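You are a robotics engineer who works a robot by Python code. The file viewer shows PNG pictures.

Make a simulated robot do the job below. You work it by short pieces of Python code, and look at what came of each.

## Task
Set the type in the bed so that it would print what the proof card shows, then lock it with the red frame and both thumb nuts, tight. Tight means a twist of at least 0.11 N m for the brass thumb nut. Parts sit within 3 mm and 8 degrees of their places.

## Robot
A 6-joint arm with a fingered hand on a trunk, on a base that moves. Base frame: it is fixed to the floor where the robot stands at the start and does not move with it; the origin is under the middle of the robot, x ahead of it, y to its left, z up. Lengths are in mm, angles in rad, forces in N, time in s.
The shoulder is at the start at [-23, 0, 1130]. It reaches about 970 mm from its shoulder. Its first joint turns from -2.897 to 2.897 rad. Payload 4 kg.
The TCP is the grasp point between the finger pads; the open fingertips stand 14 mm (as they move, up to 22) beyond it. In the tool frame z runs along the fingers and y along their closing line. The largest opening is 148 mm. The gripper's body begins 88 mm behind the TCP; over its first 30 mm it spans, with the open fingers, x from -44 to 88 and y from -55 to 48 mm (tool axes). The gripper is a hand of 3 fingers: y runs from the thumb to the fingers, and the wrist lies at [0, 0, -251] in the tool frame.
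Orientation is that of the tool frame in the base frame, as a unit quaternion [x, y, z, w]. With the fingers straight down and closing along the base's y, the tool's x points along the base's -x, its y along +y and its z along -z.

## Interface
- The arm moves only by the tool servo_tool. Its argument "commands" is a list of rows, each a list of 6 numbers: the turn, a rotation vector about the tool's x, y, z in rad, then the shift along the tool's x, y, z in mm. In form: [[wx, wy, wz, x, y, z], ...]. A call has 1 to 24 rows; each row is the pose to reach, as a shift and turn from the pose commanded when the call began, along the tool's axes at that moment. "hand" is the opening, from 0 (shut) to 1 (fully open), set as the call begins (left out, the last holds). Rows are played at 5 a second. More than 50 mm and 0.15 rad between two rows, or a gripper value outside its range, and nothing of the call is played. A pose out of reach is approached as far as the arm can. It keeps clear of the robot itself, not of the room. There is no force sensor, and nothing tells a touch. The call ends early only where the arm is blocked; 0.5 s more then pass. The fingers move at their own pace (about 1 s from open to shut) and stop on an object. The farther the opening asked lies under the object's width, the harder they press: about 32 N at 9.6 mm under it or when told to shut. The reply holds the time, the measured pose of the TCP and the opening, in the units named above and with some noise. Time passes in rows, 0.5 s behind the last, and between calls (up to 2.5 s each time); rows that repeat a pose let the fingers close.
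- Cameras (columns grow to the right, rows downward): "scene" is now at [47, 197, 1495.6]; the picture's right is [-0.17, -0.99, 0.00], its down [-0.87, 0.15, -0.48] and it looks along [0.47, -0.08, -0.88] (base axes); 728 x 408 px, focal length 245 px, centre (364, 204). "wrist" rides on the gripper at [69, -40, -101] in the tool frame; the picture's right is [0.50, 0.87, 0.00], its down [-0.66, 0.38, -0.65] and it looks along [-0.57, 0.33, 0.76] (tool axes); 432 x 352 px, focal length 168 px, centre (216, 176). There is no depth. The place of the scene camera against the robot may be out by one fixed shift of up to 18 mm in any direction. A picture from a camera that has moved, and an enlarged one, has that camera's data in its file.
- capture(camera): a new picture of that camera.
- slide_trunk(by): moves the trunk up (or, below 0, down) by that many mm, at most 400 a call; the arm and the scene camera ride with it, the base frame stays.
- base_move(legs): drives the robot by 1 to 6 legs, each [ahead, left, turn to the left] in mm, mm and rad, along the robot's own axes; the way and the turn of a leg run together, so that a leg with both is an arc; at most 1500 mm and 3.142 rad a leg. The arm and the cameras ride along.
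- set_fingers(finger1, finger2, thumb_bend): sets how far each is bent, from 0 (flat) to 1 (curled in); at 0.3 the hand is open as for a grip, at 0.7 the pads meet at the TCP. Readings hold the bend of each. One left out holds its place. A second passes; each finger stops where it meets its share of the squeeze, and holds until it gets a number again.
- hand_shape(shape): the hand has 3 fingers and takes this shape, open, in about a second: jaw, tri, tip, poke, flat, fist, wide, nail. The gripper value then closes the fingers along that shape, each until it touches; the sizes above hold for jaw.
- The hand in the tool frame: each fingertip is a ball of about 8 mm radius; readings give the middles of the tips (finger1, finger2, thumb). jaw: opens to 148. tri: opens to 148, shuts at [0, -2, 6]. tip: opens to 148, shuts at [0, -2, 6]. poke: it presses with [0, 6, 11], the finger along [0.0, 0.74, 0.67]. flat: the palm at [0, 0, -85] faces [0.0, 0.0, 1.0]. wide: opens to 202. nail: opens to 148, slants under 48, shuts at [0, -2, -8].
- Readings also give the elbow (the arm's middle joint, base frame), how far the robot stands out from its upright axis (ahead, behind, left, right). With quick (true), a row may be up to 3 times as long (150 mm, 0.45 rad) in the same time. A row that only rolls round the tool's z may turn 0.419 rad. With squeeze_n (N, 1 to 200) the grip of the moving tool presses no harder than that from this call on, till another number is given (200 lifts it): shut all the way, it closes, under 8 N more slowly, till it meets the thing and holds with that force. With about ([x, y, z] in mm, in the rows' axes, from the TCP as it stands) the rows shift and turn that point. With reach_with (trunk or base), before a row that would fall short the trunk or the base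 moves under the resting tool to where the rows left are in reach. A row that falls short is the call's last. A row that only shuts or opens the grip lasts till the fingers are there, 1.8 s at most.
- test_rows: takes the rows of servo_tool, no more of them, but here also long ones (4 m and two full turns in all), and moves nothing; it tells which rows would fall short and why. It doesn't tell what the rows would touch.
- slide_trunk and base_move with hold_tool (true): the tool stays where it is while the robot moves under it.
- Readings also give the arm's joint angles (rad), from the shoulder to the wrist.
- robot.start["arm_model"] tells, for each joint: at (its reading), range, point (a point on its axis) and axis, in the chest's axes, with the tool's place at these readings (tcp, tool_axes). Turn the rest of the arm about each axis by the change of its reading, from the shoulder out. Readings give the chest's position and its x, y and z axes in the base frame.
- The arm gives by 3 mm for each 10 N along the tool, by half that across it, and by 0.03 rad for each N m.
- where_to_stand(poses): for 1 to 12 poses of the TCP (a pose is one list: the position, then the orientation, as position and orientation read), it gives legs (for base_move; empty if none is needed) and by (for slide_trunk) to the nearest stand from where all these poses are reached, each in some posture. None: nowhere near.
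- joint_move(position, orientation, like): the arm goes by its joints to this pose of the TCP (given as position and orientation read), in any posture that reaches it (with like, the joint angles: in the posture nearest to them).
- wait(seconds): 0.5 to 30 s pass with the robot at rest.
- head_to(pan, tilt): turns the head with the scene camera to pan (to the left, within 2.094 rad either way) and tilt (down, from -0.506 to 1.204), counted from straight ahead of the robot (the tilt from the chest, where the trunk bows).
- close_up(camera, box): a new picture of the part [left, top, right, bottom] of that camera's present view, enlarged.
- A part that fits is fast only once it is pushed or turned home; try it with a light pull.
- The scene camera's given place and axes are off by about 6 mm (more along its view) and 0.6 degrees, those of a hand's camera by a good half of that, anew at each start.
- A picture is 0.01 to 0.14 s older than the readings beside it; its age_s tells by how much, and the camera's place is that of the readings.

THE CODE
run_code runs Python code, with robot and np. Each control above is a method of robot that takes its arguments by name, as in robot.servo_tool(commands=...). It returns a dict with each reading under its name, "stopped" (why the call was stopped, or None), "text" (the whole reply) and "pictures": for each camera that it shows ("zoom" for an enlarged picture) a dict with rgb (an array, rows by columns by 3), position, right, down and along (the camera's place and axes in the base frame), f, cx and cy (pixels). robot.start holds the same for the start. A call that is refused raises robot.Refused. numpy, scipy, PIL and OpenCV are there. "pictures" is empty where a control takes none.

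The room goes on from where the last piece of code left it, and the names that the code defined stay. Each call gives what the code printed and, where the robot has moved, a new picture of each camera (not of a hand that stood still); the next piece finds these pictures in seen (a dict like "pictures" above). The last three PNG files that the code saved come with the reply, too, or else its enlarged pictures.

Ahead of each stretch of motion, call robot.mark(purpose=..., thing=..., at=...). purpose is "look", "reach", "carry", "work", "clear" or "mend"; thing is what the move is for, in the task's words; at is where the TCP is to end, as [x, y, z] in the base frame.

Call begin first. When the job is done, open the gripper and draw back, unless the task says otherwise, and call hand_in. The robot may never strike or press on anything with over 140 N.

Request:
begin()

```text
The code runs in /workdir/runs/start0.
clock: 0.0
position: [338.0, -235.8, 1078.5]
orientation: [-0.001, 1.0, 0.0, 0.0]
finger_gap: 147.9
shape: jaw
bend: [0.3, 0.3, 0.3]
fingertips: [[70.9, 40.4, 6.5], [-71.4, 41.6, 5.9], [0.0, -81.9, 5.6]]
joint angles: [0.618, 0.12, 0.0, 1.925, 0.089, 0.995, -2.232]
elbow: [87.1, -49.3, 1485.0]
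trunk travel left (down, up): [-279.0, 37.0]
robot x, y, heading: [1.8, -1.2, -0.0]
stands out: [420.0, 275.0, 344.0, 327.0]
chest position: [-53.0, 0.2, 1134.7]
chest axes: [[0.9919, 0.0, -0.1273], [0.0, 1.0, 0.0], [0.1273, 0.0, 0.9919]]
head pan, tilt: [-0.171, 1.075]
at 0 s; pictures: scene, wrist
```

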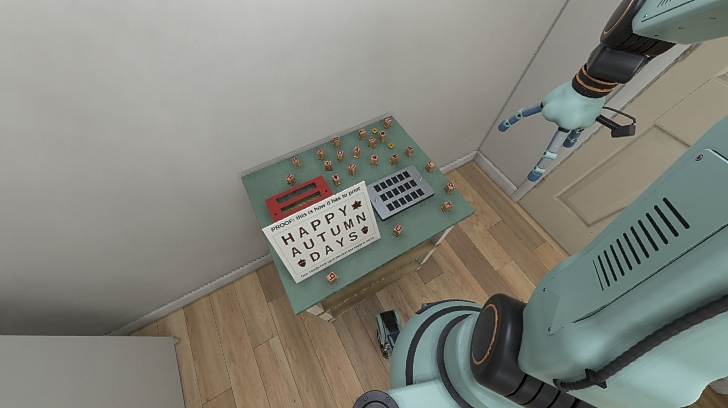

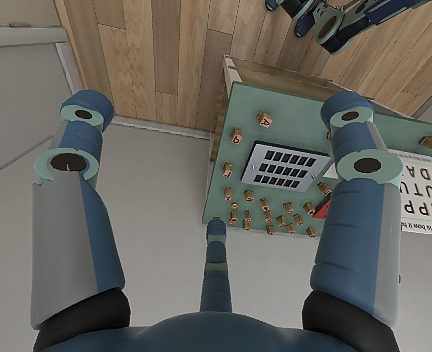

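```python
import json
print({k:v for k,v in robot.start.items() if k not in('pictures',)})
for k,p in robot.start['pictures'].items():
    print(k,{a:b for a,b in p.items() if a!='rgb'})
r=robot.close_up(camera='scene',box=[230,100,490,320])
print(r['text'])
z=r['pictures']['zoom'];print({a:b for a,b in z.items() if a!='rgb'}, z['rgb'].shape)
```

```text
{'stopped': None, 'text': 'clock: 0.0\nposition: [338.0, -235.8, 1078.5]\norientation: [-0.001, 1.0, 0.0, 0.0]\nfinger_gap: 147.9\nshape: jaw\nbend: [0.3, 0.3, 0.3]\nfingertips: [[70.9, 40.4, 6.5], [-71.4, 41.6, 5.9], [0.0, -81.9, 5.6]]\njoint angles: [0.618, 0.12, 0.0, 1.925, 0.089, 0.995, -2.232]\nelbow: [87.1, -49.3, 1485.0]\ntrunk travel left (down, up): [-279.0, 37.0]\nrobot x, y, heading: [1.8, -1.2, -0.0]\nstands out: [420.0, 275.0, 344.0, 327.0]\nchest position: [-53.0, 0.2, 1134.7]\nchest axes: [[0.9919, 0.0, -0.1273], [0.0, 1.0, 0.0], [0.1273, 0.0, 0.9919]]\nhead pan, tilt: [-0.171, 1.075]', 'clock': 0.0, 'position': [338.0, -235.8, 1078.5], 'orientation': [-0.001, 1.0, 0.0, 0.0], 'finger_gap': 147.9, 'shape': 'jaw', 'bend': [0.3, 0.3, 0.3], 'fingertips': [[70.9, 40.4, 6.5], [-71.4, 41.6, 5.9], [0.0, -81.9, 5.6]], 'joint angles': [0.618, 0.12, 0.0, 1.925, 0.089, 0.995, -2.232], 'elbow': [87.1, -49.3, 1485.0], 'trunk travel left (down, up)': [-279.0, 37.0], 'robot x, y, heading': [1.8, -1.2, -0.0], 'stands out': [420.0, 275.0, 344.0, 327.0], 'chest position': [-53.0, 0.2, 1134.7], 'chest axes': [[0.9919, 0.0, -0.1273], [0.0, 1.0, 0.0], [0.1273, 0.0, 0.9919]], 'head pan, tilt': [-0.171, 1.075], 'arm_model': {'at': [0.61785, 0.12008, 0.0, 1.92475, 0.08831, 0.99414, -2.23315], 'range': [[-2.86234, 2.86234], [-1.46608, 2.05949], [0.0, 0.0], [0.03491, 2.56563], [-2.86234, 2.86234], [-2.00713, 2.00713], [-3.00197, 3.00197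]], 'point': [[30.0, 0.0, -167.5], [30.0, 0.0, 0.0], [41.0, -7.8, 111.5], [97.3, -47.8, 367.2], [191.7, -114.9, 350.5], [362.1, -236.0, 243.3], [371.0, -236.0, 173.8]], 'axis': [[0.0, 0.0, -1.0], [0.5793, 0.8151, 0.0], [0.0, 0.0, 0.0], [0.5793, 0.8151, 0.0], [0.7253, -0.5155, -0.4563], [0.6099, 0.7886, 0.0784], [0.1276, 0.0, -0.9918]], 'slides': [False, False, False, False, False, False, False], 'tcp': [394.1, -236.0, -5.4], 'tool_axes': [[-0.9918, -0.0001, -0.1276], [-0.0001, 1.0, -0.0001], [0.1276, 0.0, -0.9918]]}}
scene {'position': array([  47. ,  197. , 1495.6]), 'right': array([-0.1698, -0.9855,  0.    ]), 'down': array([-0.8669,  0.1493, -0.4756]), 'along': array([ 0.4687, -0.0807, -0.8796]), 'f': 245.4, 'cx': 364.0, 'cy': 204.0, 'age_s': 0.028}
wrist {'position': array([ 268.5, -274.7, 1179.8]), 'right': array([-4.997e-01,  8.662e-01, -2.000e-04]), 'down': array([0.6547, 0.3779, 0.6546]), 'along': array([ 0.5671,  0.3269, -0.7559]), 'f': 168.1, 'cx': 216.0, 'cy': 176.0, 'age_s': 0.023}
1.85 times; it has an f, cx and cy of its own
{'position': array([  47. ,  197. , 1495.6]), 'right': array([-0.1698, -0.9855,  0.    ]), 'down': array([-0.8669,  0.1493, -0.4756]), 'along': array([ 0.4687, -0.0807, -0.8796]), 'f': 455.1, 'cx': 371.4, 'cy': 192.9, 'age_s': 0.028} (408, 728, 3)
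at 0 s; pictures: 002_zoom.png
```

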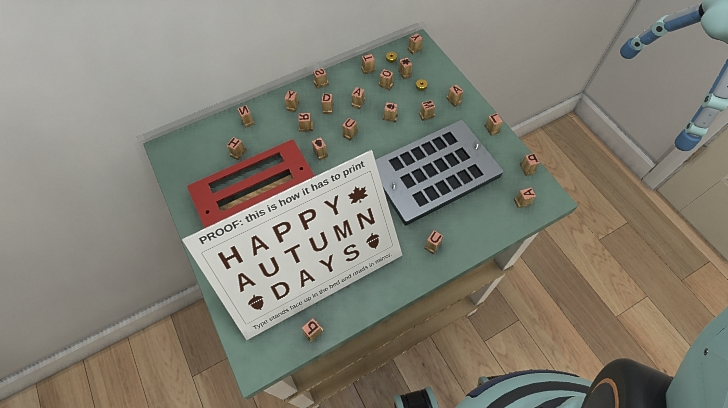

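```python
from PIL import Image
Z={}
def cu(name,box,cam='scene',scale=1):
    r=robot.close_up(camera=cam,box=box)
    z=r['pictures']['zoom'];Z[name]=z
    im=Image.fromarray(z['rgb'])
    if scale!=1: im=im.resize((int(im.width*scale),int(im.height*scale)),Image.LANCZOS)
    im.save(name+'.png')
    print(name,r['text'],z['f'],z['cx'],z['cy'])
    return z
cu('a1',[305,108,426,176],scale=2)
cu('a2',[350,155,471,223],scale=2)
cu('a3',[250,145,371,213],scale=2)
```

```text
a1 6.00 times; it has an f, cx and cy of its own 1472.5 355.0 576.0
a2 6.00 times; it has an f, cx and cy of its own 1472.5 85.0 294.0
a3 6.00 times; it has an f, cx and cy of its own 1472.5 685.0 354.0
at 0 s; pictures: a1.png, a2.png, a3.png
```

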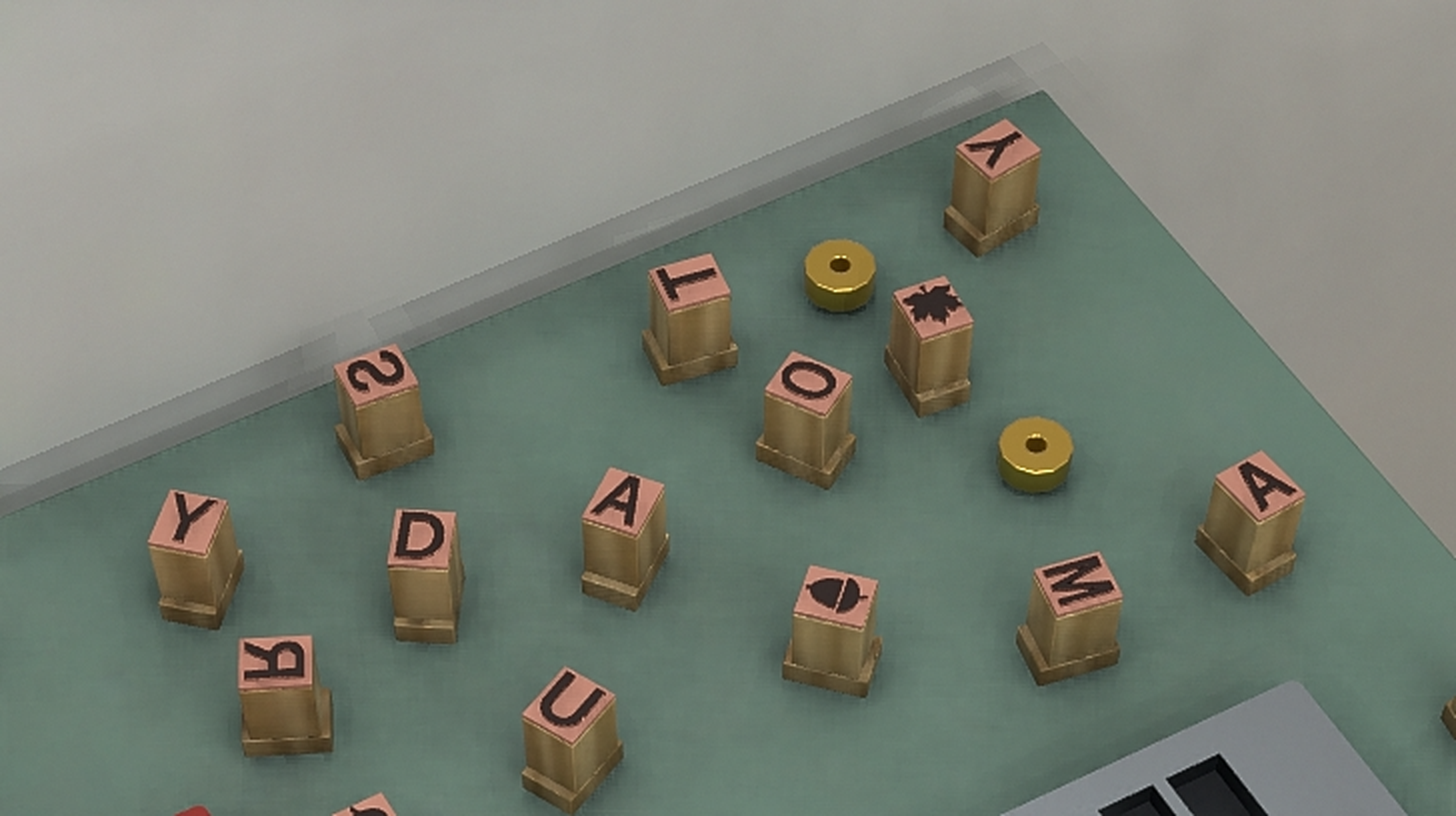

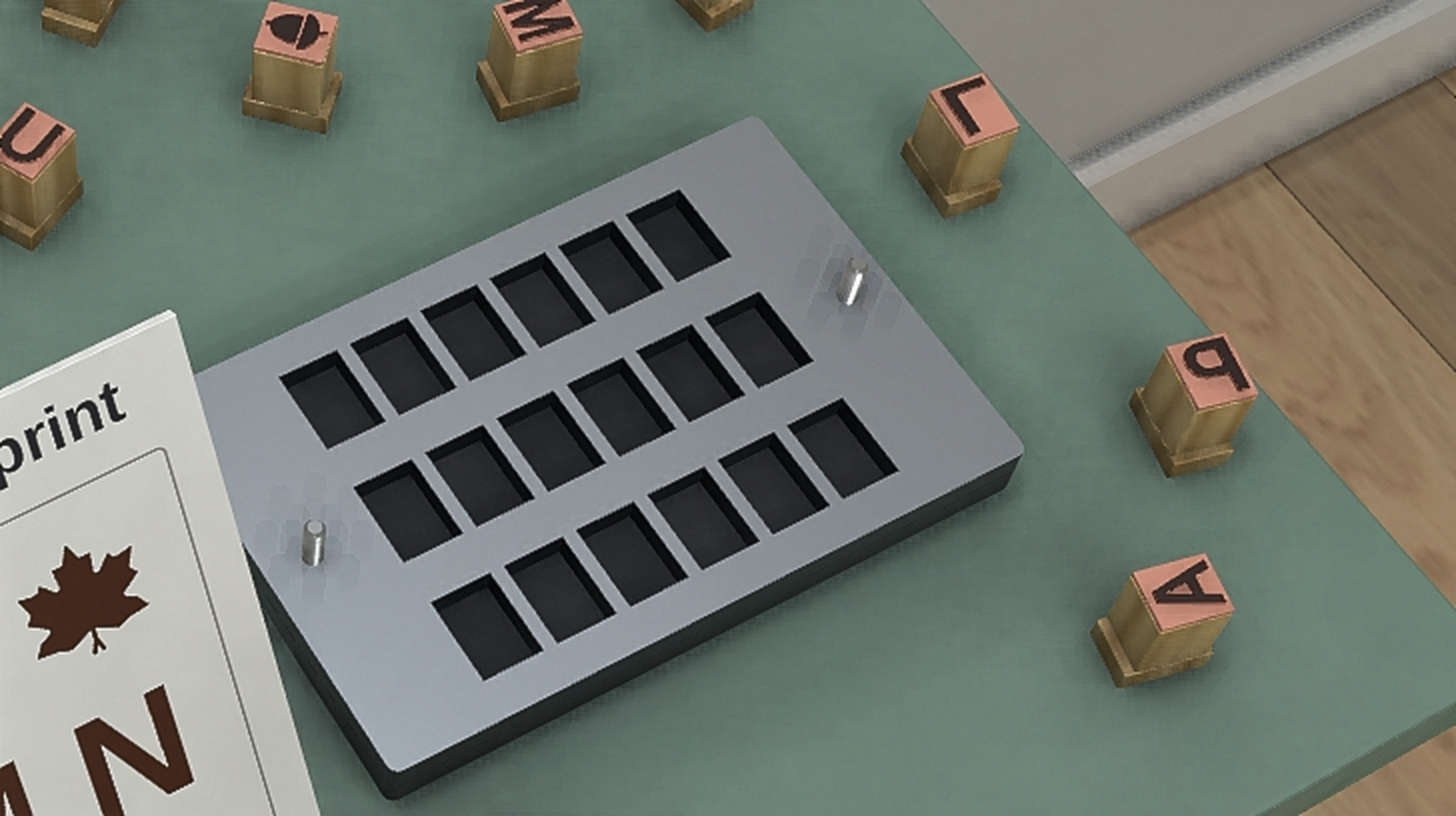

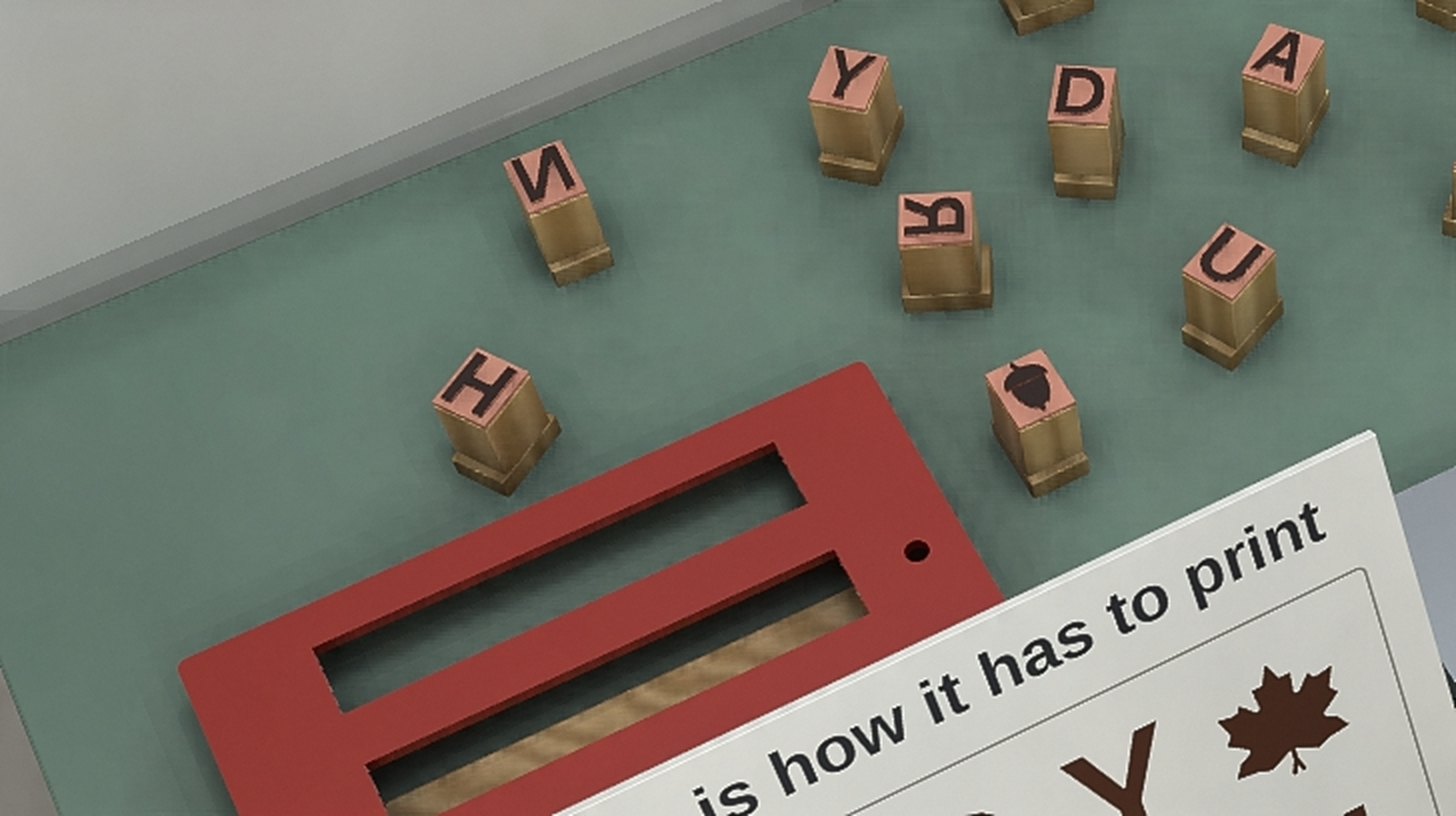

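```python
cu('a4',[260,185,381,253],scale=2)
cu('a5',[275,232,396,300],scale=2)
cu('a6',[362,195,483,263],scale=2)
```

```text
a4 6.00 times; it has an f, cx and cy of its own 1472.5 625.0 114.0
a5 6.00 times; it has an f, cx and cy of its own 1472.5 535.0 -168.0
a6 6.00 times; it has an f, cx and cy of its own 1472.5 13.0 54.0
at 0 s; pictures: a4.png, a5.png, a6.png
```

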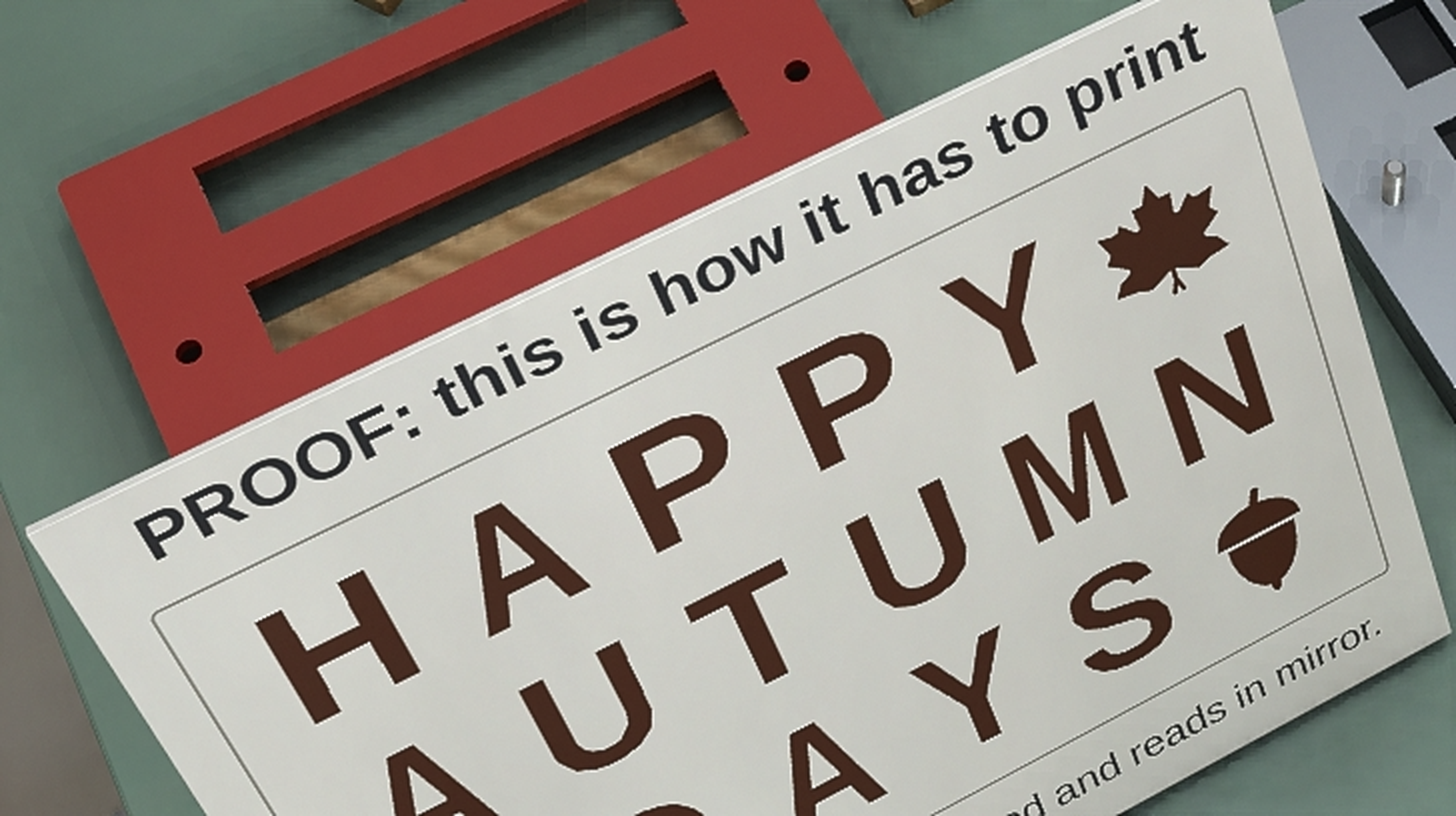

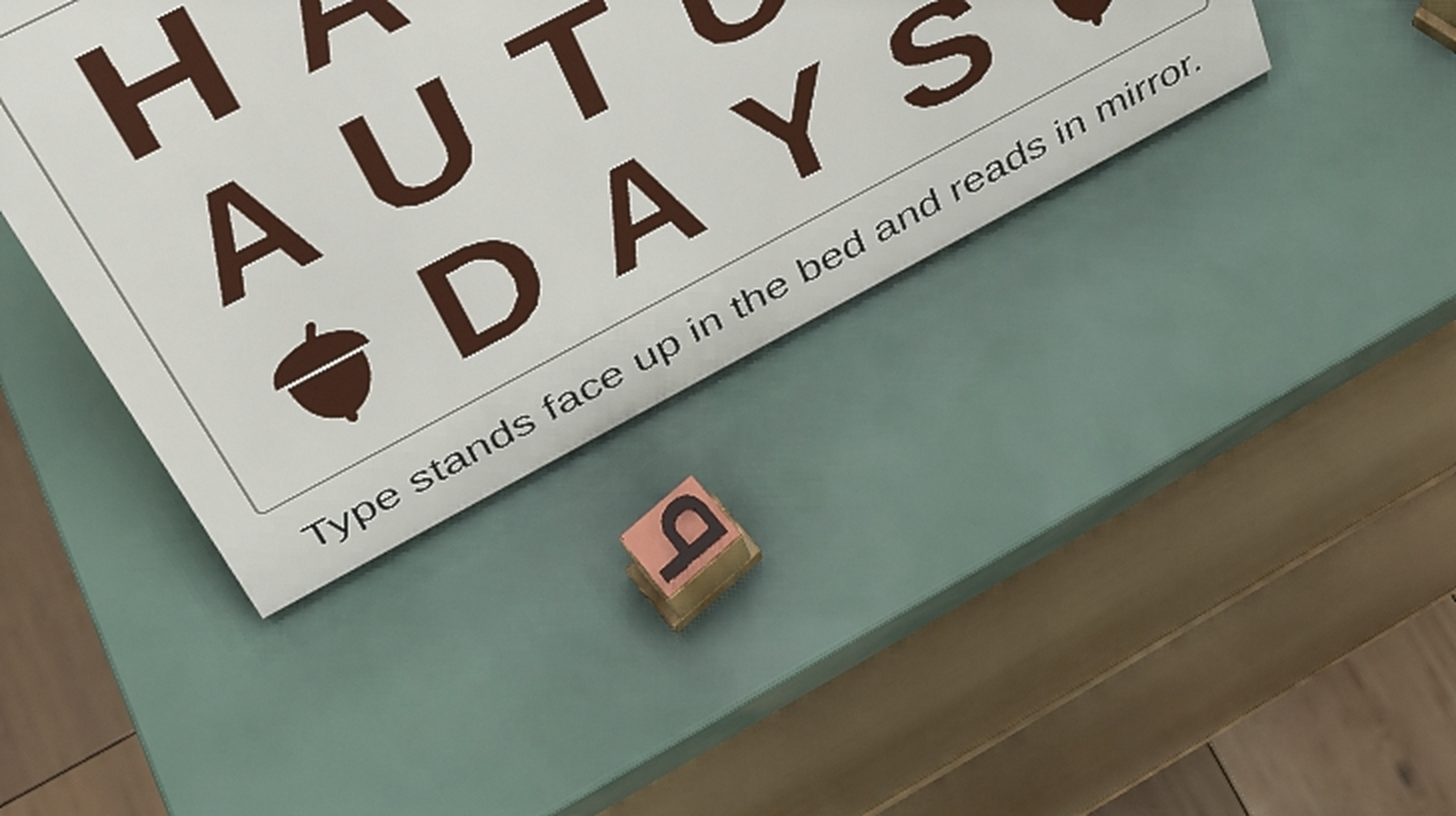

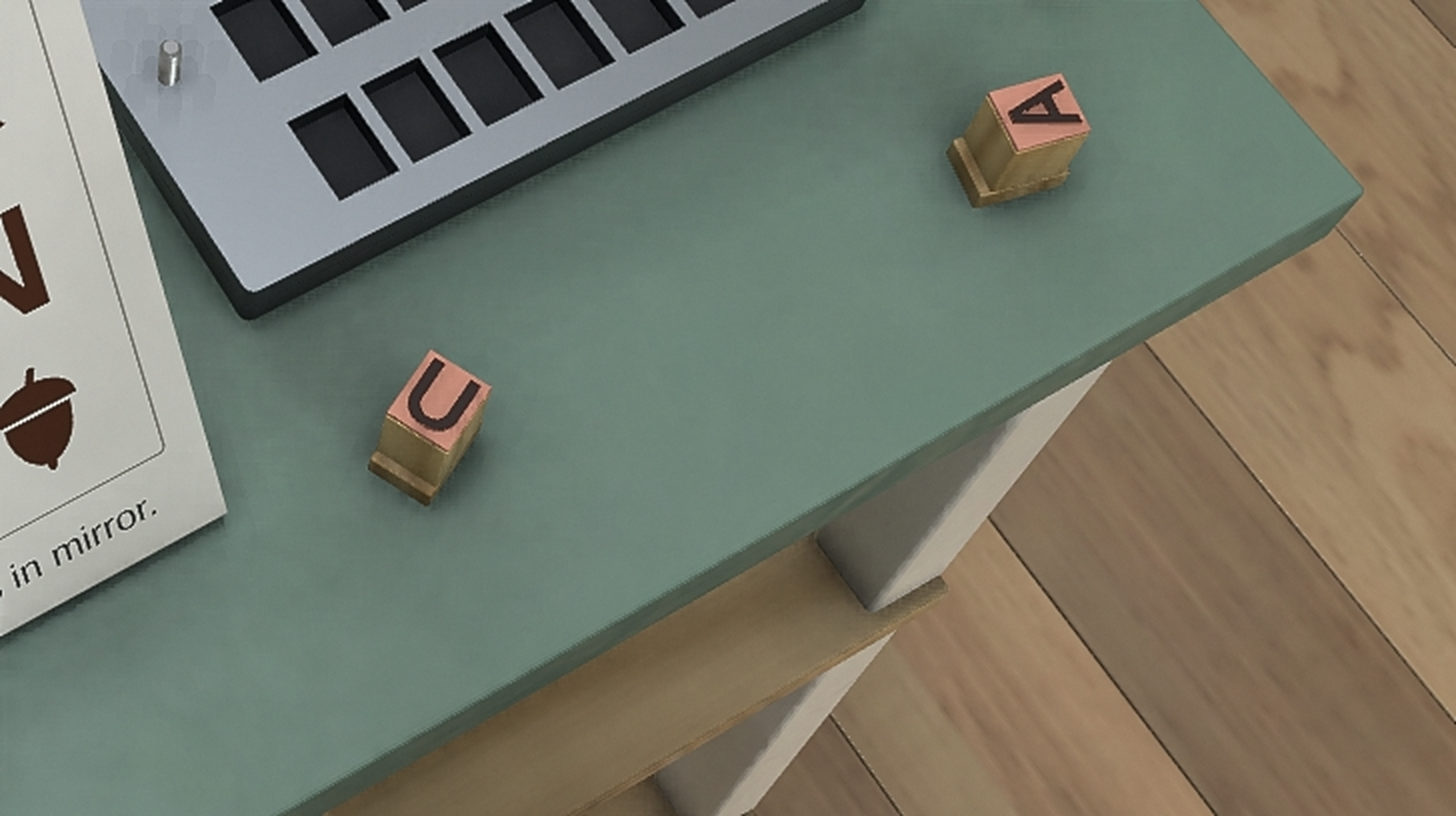

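```python
cu('w1',[230,130,302,189],cam='wrist',scale=3)
cu('w2',[215,180,287,239],cam='wrist',scale=3)
cu('w3',[270,150,342,240],cam='wrist',scale=3)
```

```text
w1 5.97 times; it has an f, cx and cy of its own 1002.8 -82.3 274.4
w2 5.97 times; it has an f, cx and cy of its own 1002.8 7.2 -23.9
w3 3.91 times; it has an f, cx and cy of its own 657.4 -136.0 101.7
at 0 s; pictures: w1.png, w2.png, w3.png
```

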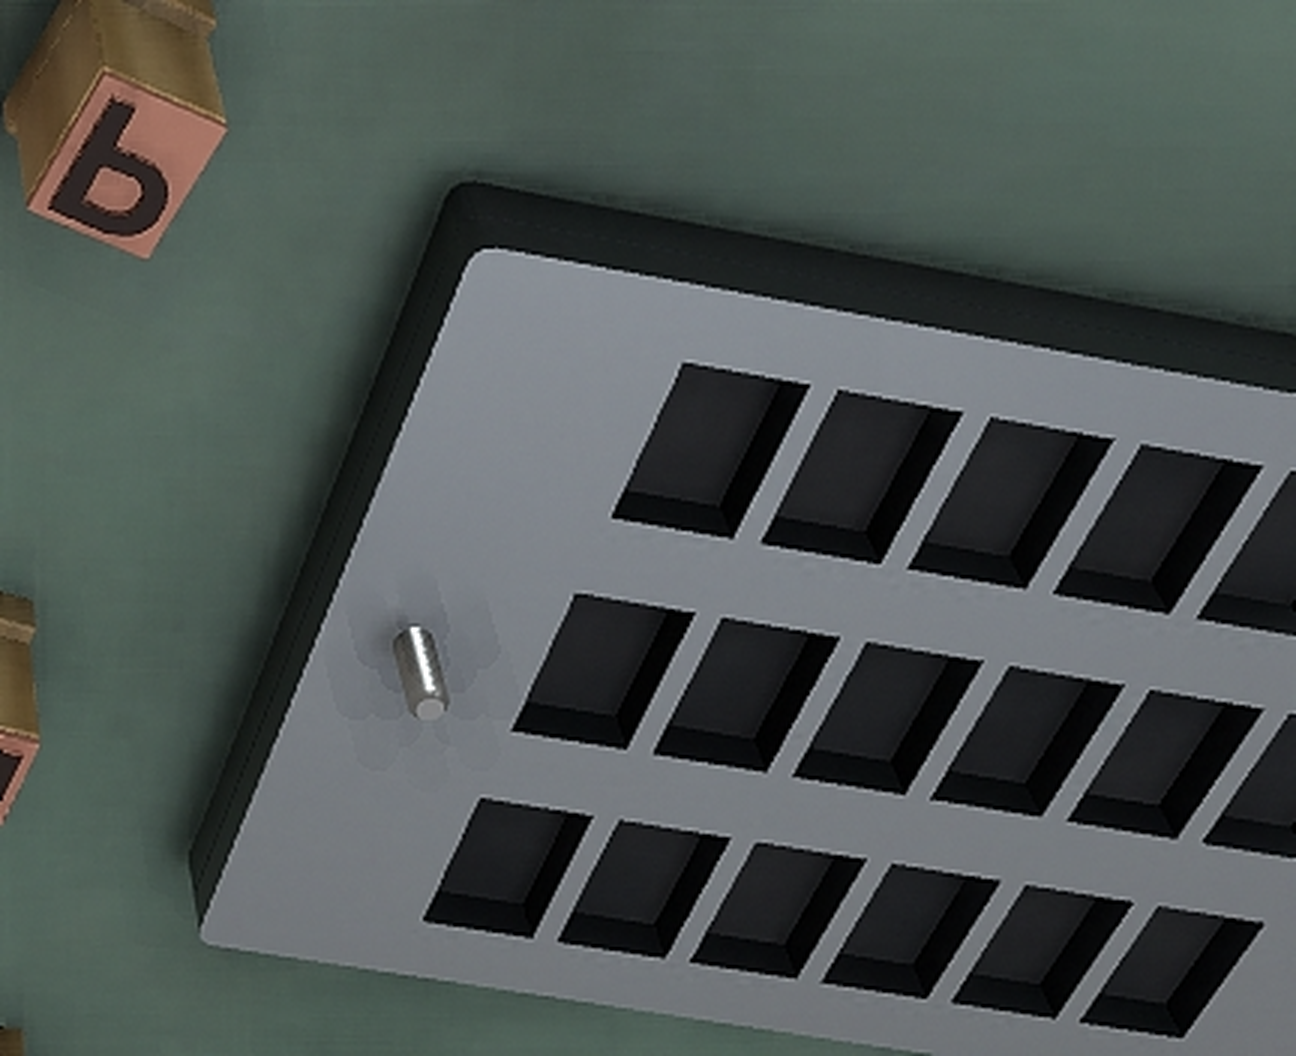

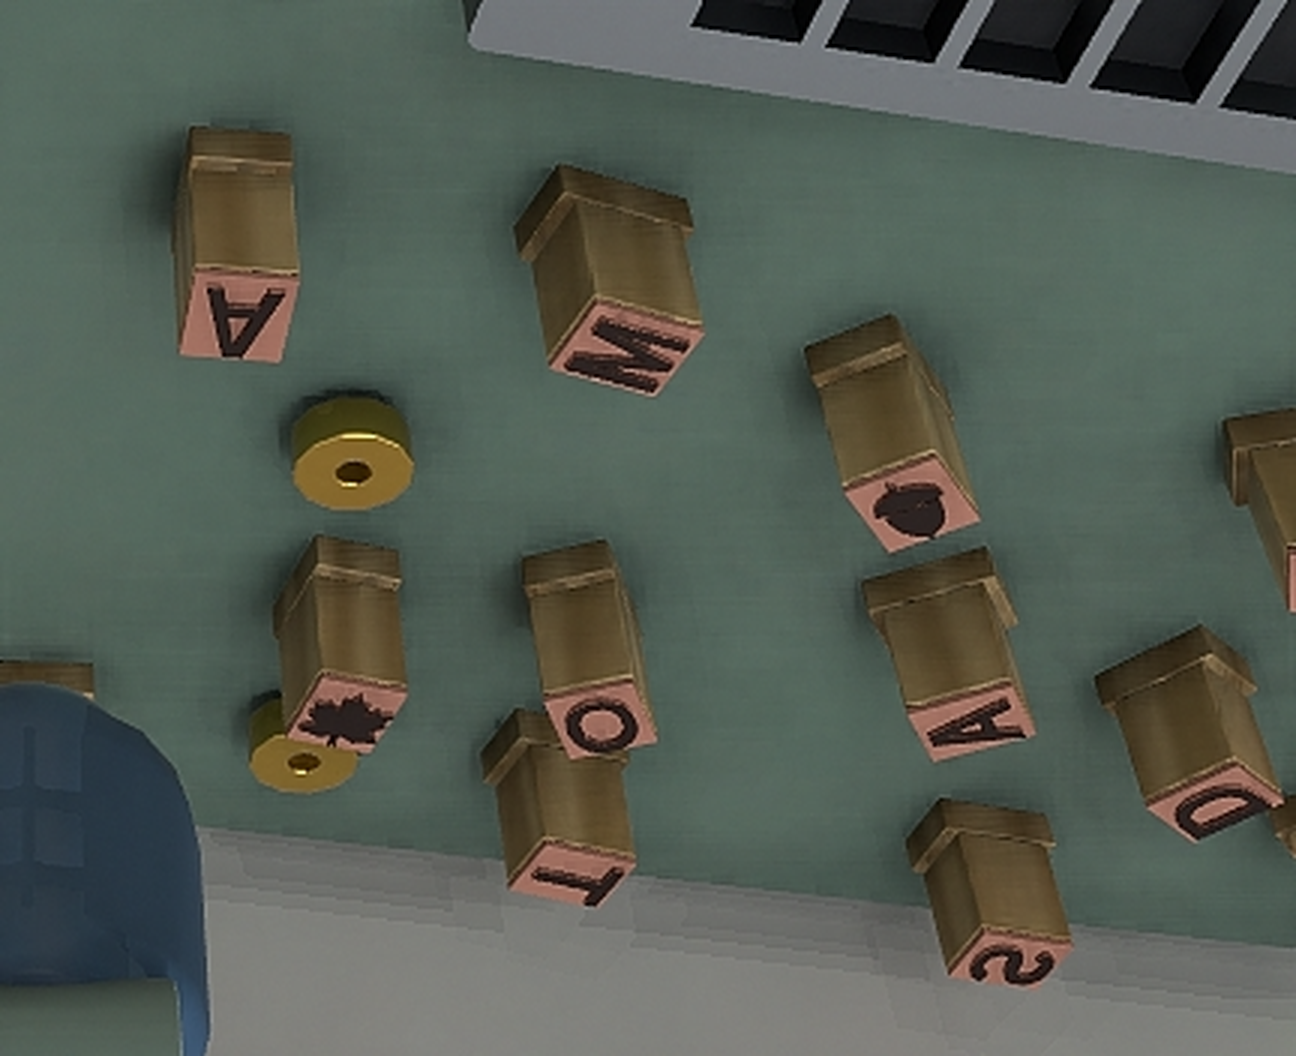

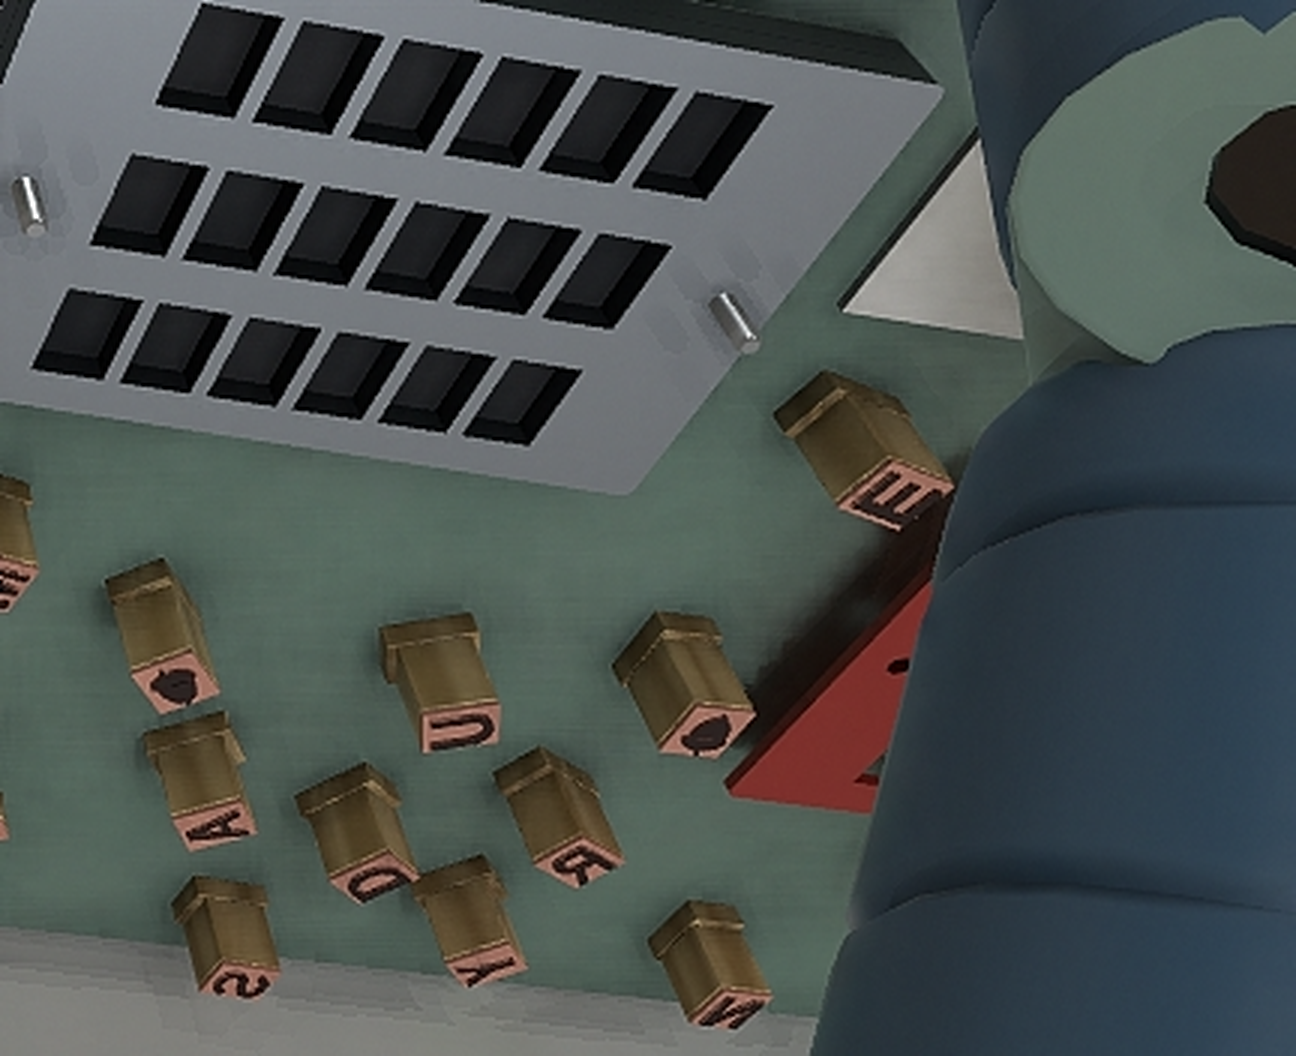

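```python
import time
from scipy.spatial.transform import Rotation as Rot
from scipy.optimize import least_squares
np.set_printoptions(precision=2,suppress=True,linewidth=160)
def ray(z,u,v,s=1):
    u=(u+0.5)/s-0.5; v=(v+0.5)/s-0.5
    d=np.array(z['along'])+np.array(z['right'])*(u-z['cx'])/z['f']+np.array(z['down'])*(v-z['cy'])/z['f']
    return np.array(z['position'],float),d/np.linalg.norm(d)
def tri(rays):
    A=np.zeros((3,3));b=np.zeros(3)
    for p,d in rays:
        M=np.eye(3)-np.outer(d,d);A+=M;b+=M@p
    X=np.linalg.solve(A,b)
    return X,[np.linalg.norm((np.eye(3)-np.outer(d,d))@(X-p)) for p,d in rays]
def onz(z,u,v,h,s=1):
    p,d=ray(z,u,v,s);return p+d*(h-p[2])/d[2]
pairs=[('a2',899,471,'w1',683,362),('a2',843,498,'w1',811,385),('a2',788,425,'w1',734,539),('a2',843,398,'w1',611,517),
('a2',681,190,'w1',423,920),('a2',279,378,'w3',530,446),('a2',485,680,'w3',774,105),
('a2',315,527,'w3',748,346),('a2',857,262,'w1',430,709),
('a1',1036,444,'w2',353,472),('a1',841,264,'w2',304,763),('a1',1262,452,'w2',180,355),('a1',1306,494,'w2',196,268),('a1',1253,526,'w2',299,274),('a1',1215,481,'w2',281,362),
('a1',1251,594,'w2',292,134)]
for a,u,v,b,u2,v2 in pairs:
    print(tri([ray(Z[a],u,v,2),ray(Z[b],u2,v2,3)]))
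```

```text
(array([397.9 , -56.93, 834.15]), [np.float64(3.2445993764929257), np.float64(3.244599376492981)])
(array([391.86, -40.  , 835.06]), [np.float64(3.4012276155972154), np.float64(3.4012276155972905)])
(array([416.05, -31.77, 835.06]), [np.float64(3.084178904157085), np.float64(3.0841789041570578)])
(array([422.21, -48.62, 834.11]), [np.float64(3.0868215745801444), np.float64(3.086821574580159)])
(array([496.02, -23.28, 833.55]), [np.float64(2.4476629716644305), np.float64(2.4476629716646485)])
(array([453.31,  97.45, 836.06]), [np.float64(2.3042772519132853), np.float64(2.304277251913395)])
(array([355.43,  63.21, 837.13]), [np.float64(3.1776390880244962), np.float64(3.177639088024539)])
(array([398.4 ,  99.01, 851.53]), [np.float64(2.6012027737591037), np.float64(2.6012027737592014)])
(array([454.29, -58.43, 848.61]), [np.float64(3.1155423778285876), np.float64(3.1155423778286218)])
(array([622.65,  -0.46, 823.95]), [np.float64(1.7842370281163937), np.float64(1.7842370281164905)])
(array([704.31,  42.9 , 824.49]), [np.float64(1.146499382928581), np.float64(1.1464993829284604)])
(array([591.99, -58.32, 843.51]), [np.float64(1.6403234224731134), np.float64(1.6403234224731391)])
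(array([574.13, -66.73, 842.83]), [np.float64(2.485422632349856), np.float64(2.4854226323497803)])
(array([568.02, -49.89, 840.47]), [np.float64(1.8170946005517912), np.float64(1.8170946005518422)])
(array([584.6 , -42.52, 843.22]), [np.float64(1.1764676928936), np.float64(1.176467692893729)])
(array([563.37, -52.61, 814.04]), [np.float64(2.6538755865898693), np.float64(2.6538755865900097)])
at 0 s; pictures: none, as the robot has not moved
```

```python
cu('f1',[485,85,666,187],scale=2)
cu('f2',[170,205,262,325],cam='wrist',scale=2)
cu('f3',[290,80,410,200],cam='wrist',scale=2)
```

```text
f1 4.00 times; it has an f, cx and cy of its own 981.7 -482.0 476.0
f2 2.93 times; it has an f, cx and cy of its own 493.0 216.0 -85.1
f3 2.93 times; it has an f, cx and cy of its own 493.0 -177.1 281.6
at 0 s; pictures: f1.png, f2.png, f3.png
```

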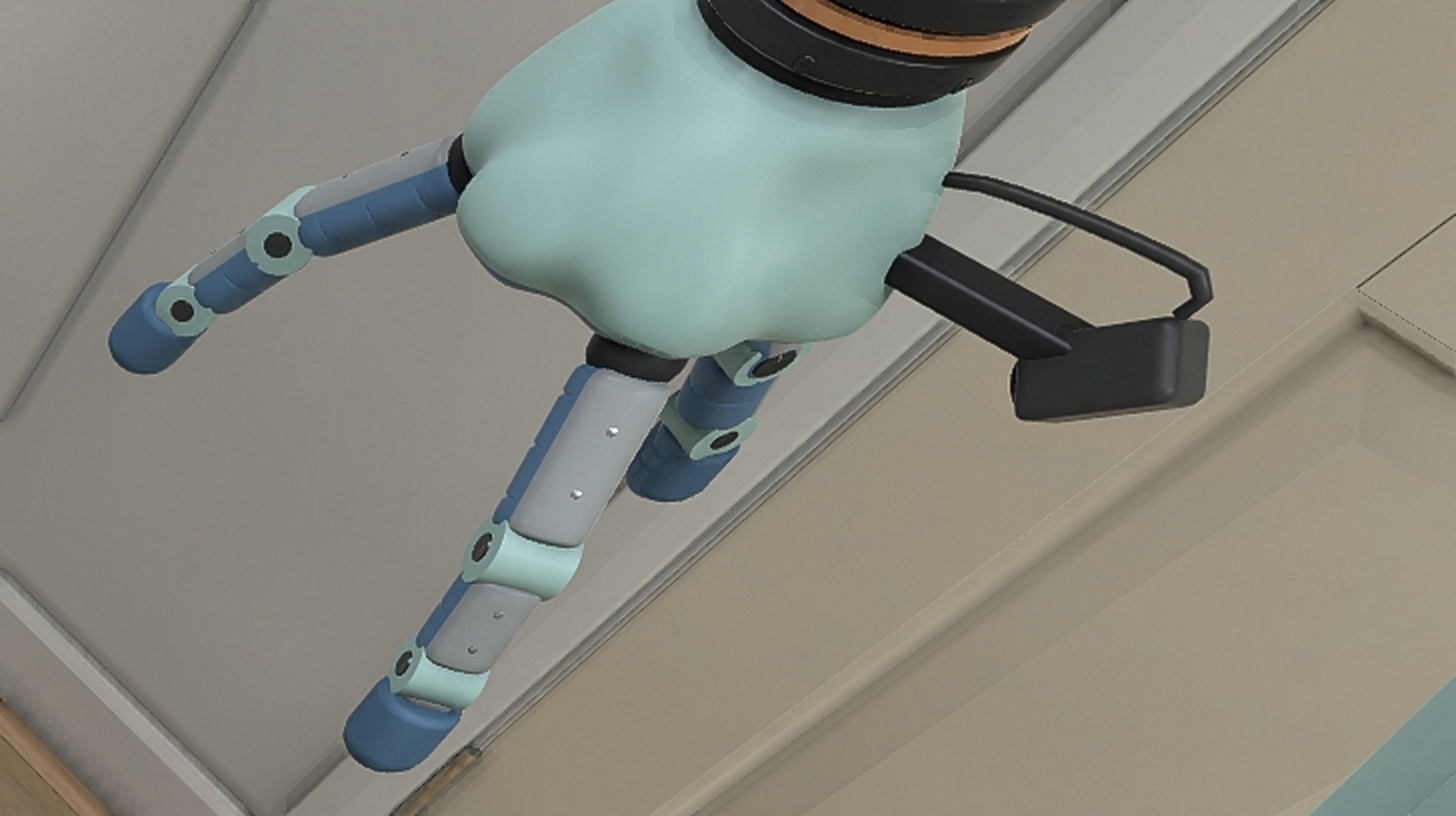

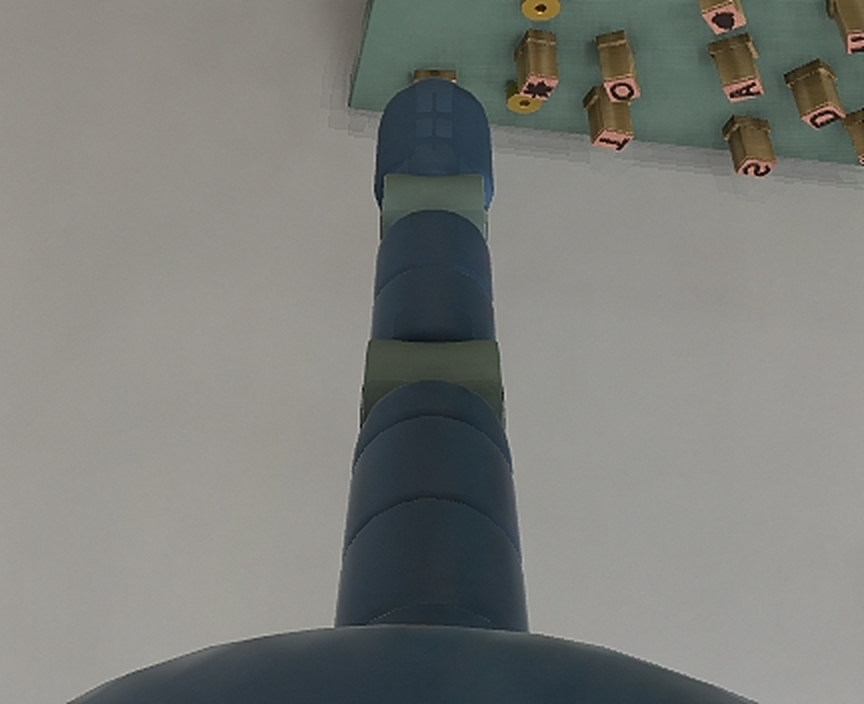

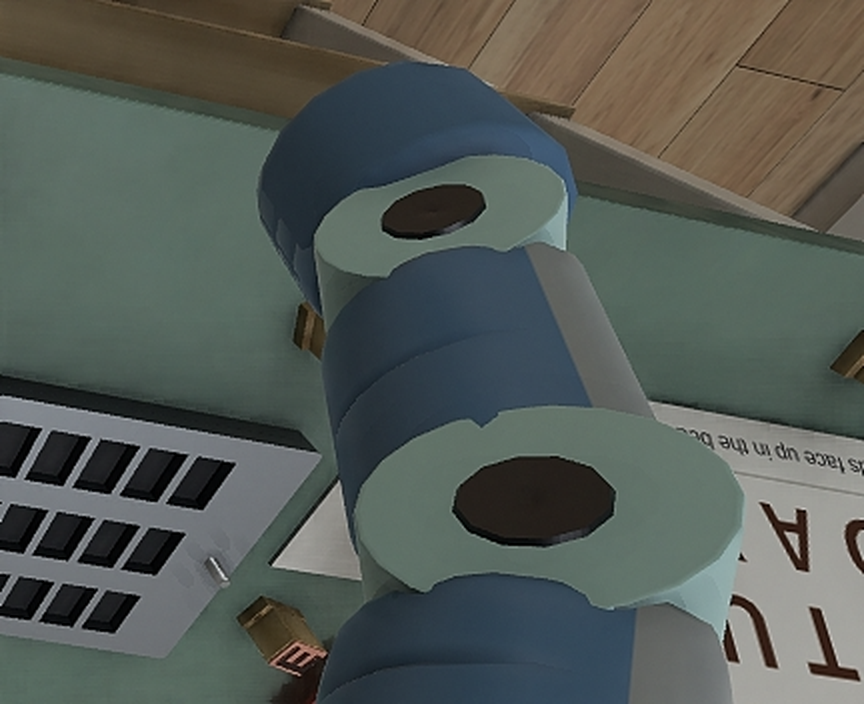

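```python
cu('g1',[280,250,561,408],scale=2)
cu('g2',[200,0,432,130],cam='wrist',scale=3)
s=robot.start['pictures']['scene']
for n,(u,v) in dict(FL=(241.5,177),FR=(392,115.5),NR=(475.5,211),NL=(296.5,315)).items():
    print(n,onz(s,u,v,813))
```

```text
g1 2.58 times; it has an f, cx and cy of its own 633.7 218.1 -118.8
g2 1.86 times; it has an f, cx and cy of its own 313.0 29.8 327.7
FL [582.37 522.77 813.  ]
FR [781.54 -41.1  813.  ]
NR [ 327.34 -203.63  813.  ]
NL [123.87 357.81 813.  ]
at 0 s; pictures: g1.png, g2.png
```

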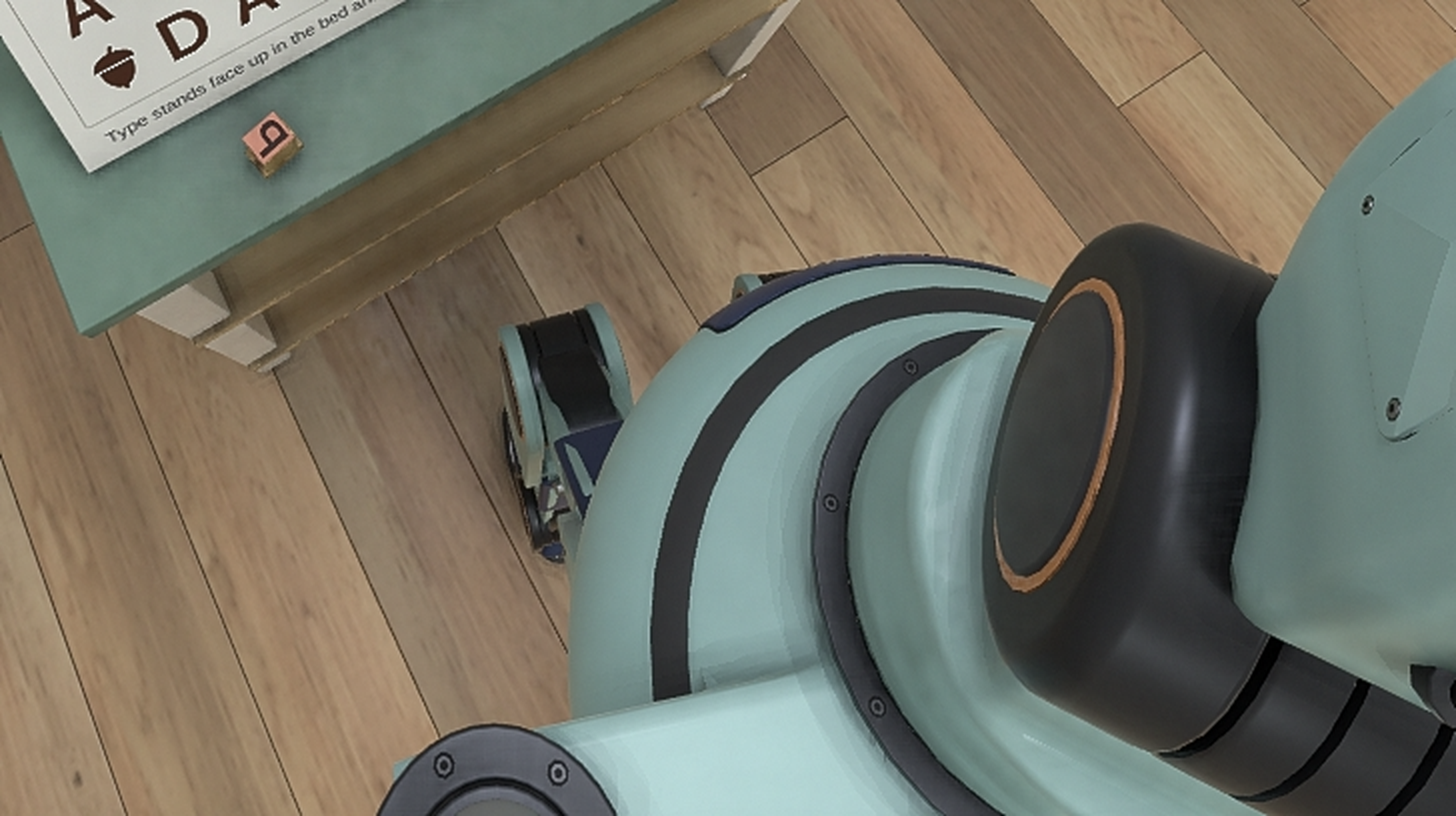

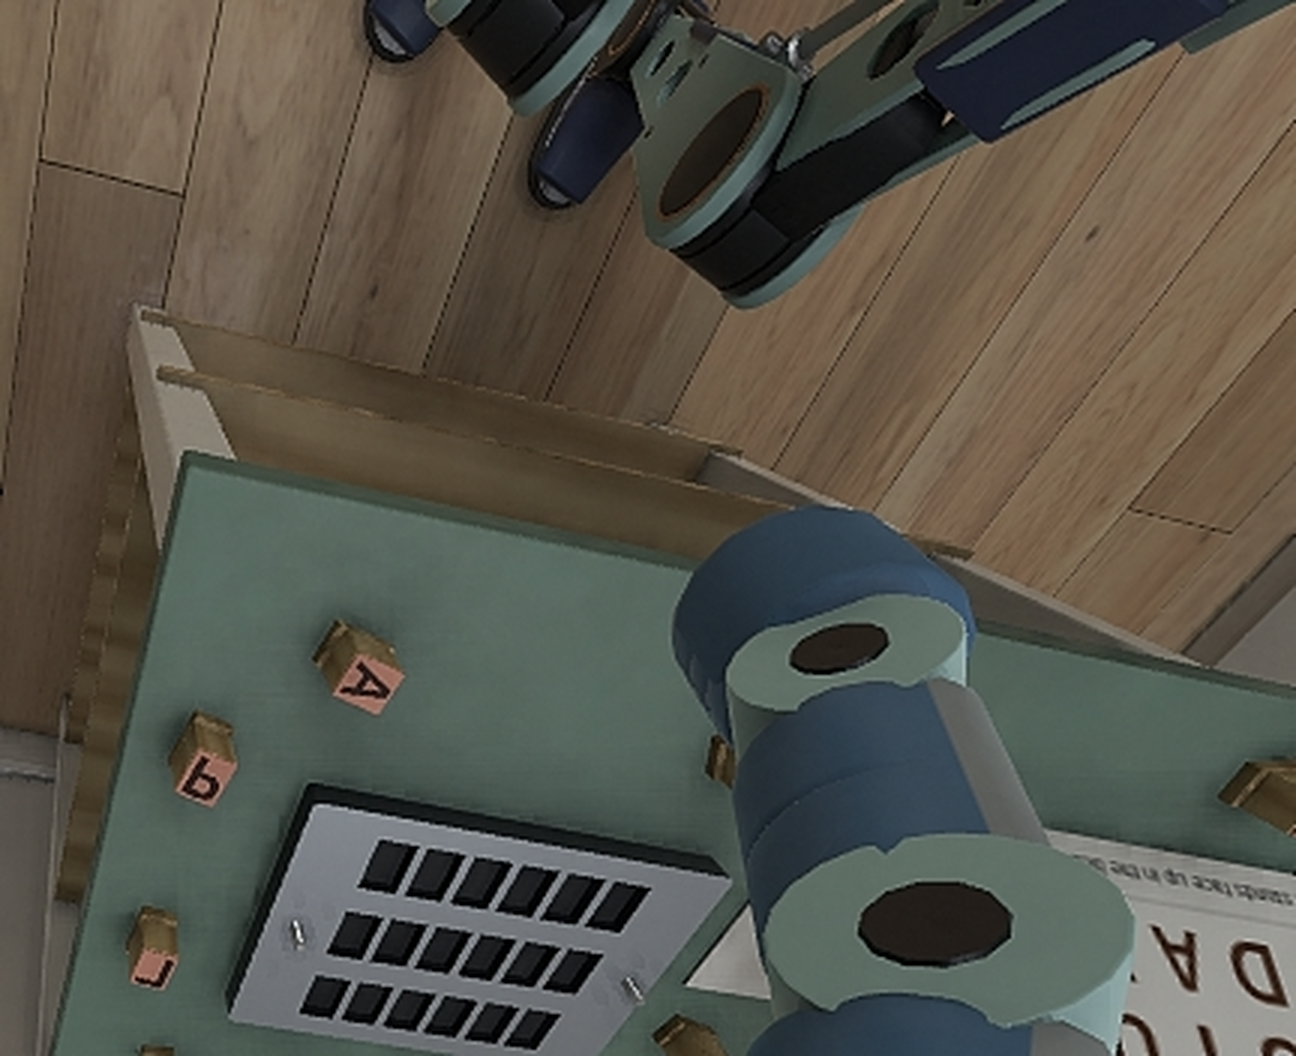

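```python
lib = r'''
import numpy as np, cv2, pickle
from PIL import Image, ImageDraw
from scipy.spatial.transform import Rotation as Rot
from scipy.optimize import least_squares
from scipy import ndimage as ndi
def camR(z):
    R=np.array([z['right'],z['down'],z['along']],float).T
    U,_,Vt=np.linalg.svd(R);return U@Vt
def cam_of(z): return camR(z),np.array(z['position'],float)
def proj(z,X,pose=None):
    R,p=pose if pose is not None else cam_of(z)
    Y=(np.atleast_2d(X)-p)@R
    return np.c_[z['cx']+z['f']*Y[:,0]/Y[:,2]-0.5,z['cy']+z['f']*Y[:,1]/Y[:,2]-0.5]
def ray(z,u,v,s=1,pose=None):
    R,p=pose if pose is not None else cam_of(z)
    d=R@np.array([((u+0.5)/s-z['cx'])/z['f'],((v+0.5)/s-z['cy'])/z['f'],1])
    return p,d/np.linalg.norm(d)
def onz(z,u,v,h,s=1,pose=None):
    p,d=ray(z,u,v,s,pose);return p+d*(h-p[2])/d[2]
def Rz(a): return Rot.from_rotvec([0,0,a]).as_matrix()
def rv(v): return Rot.from_rotvec(v).as_matrix()
def draw(z,segs,name,pose=None,s=2,col=(255,255,0),pts=None):
    im=Image.fromarray(z['rgb']).resize((z['rgb'].shape[1]*s,z['rgb'].shape[0]*s),Image.LANCZOS)
    d=ImageDraw.Draw(im)
    for a,b in segs:
        q=(proj(z,np.array([a,b]),pose)+0.5)*s-0.5
        d.line([tuple(q[0]),tuple(q[1])],fill=col,width=1)
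    if pts is not None:
        for q in (np.array(pts)+0.5)*s-0.5: d.ellipse([q[0]-1,q[1]-1,q[0]+1,q[1]+1],fill=(255,0,0))
    if name: im.save(name+'.png')
    return im
'''
open('lib0.py','w').write(lib);exec(lib)
s=robot.start['pictures']['scene']
th=np.radians(19.6)
def toT(X): return np.array(X)@Rz(th)
for n,(u,v,h) in dict(w1=(270,263,0),w2=(120,335,0),w3=(442,173,0),w4=(474,158,0),FL=(241.5,177,813),FR=(392,115.5,813),NR=(475.5,211,813),NL=(296.5,315,813)).items():
    print(n,toT(onz(s,u,v,h)))
cu('g3',[425,130,546,198],scale=2)
cu('g4',[170,245,291,313],scale=2)
cu('g5',[380,150,432,245],cam='wrist',scale=3)
```

```text
w1 [734.92 475.51   0.  ]
w2 [ 756.85 1307.      0.  ]
w3 [ 753.48 -861.22   -0.  ]
w4 [  744.78 -1163.66    -0.  ]
FL [721.11 296.2  813.  ]
FR [ 719.12 -301.11  813.  ]
NR [ 237.98 -301.8   813.  ]
NL [235.01 294.84 813.  ]
g3 6.00 times; it has an f, cx and cy of its own 1472.5 -365.0 444.0
g4 6.00 times; it has an f, cx and cy of its own 1472.5 1165.0 -246.0
g5 3.70 times; it has an f, cx and cy of its own 622.8 -368.3 96.3
at 0 s; pictures: g3.png, g4.png, g5.png
```

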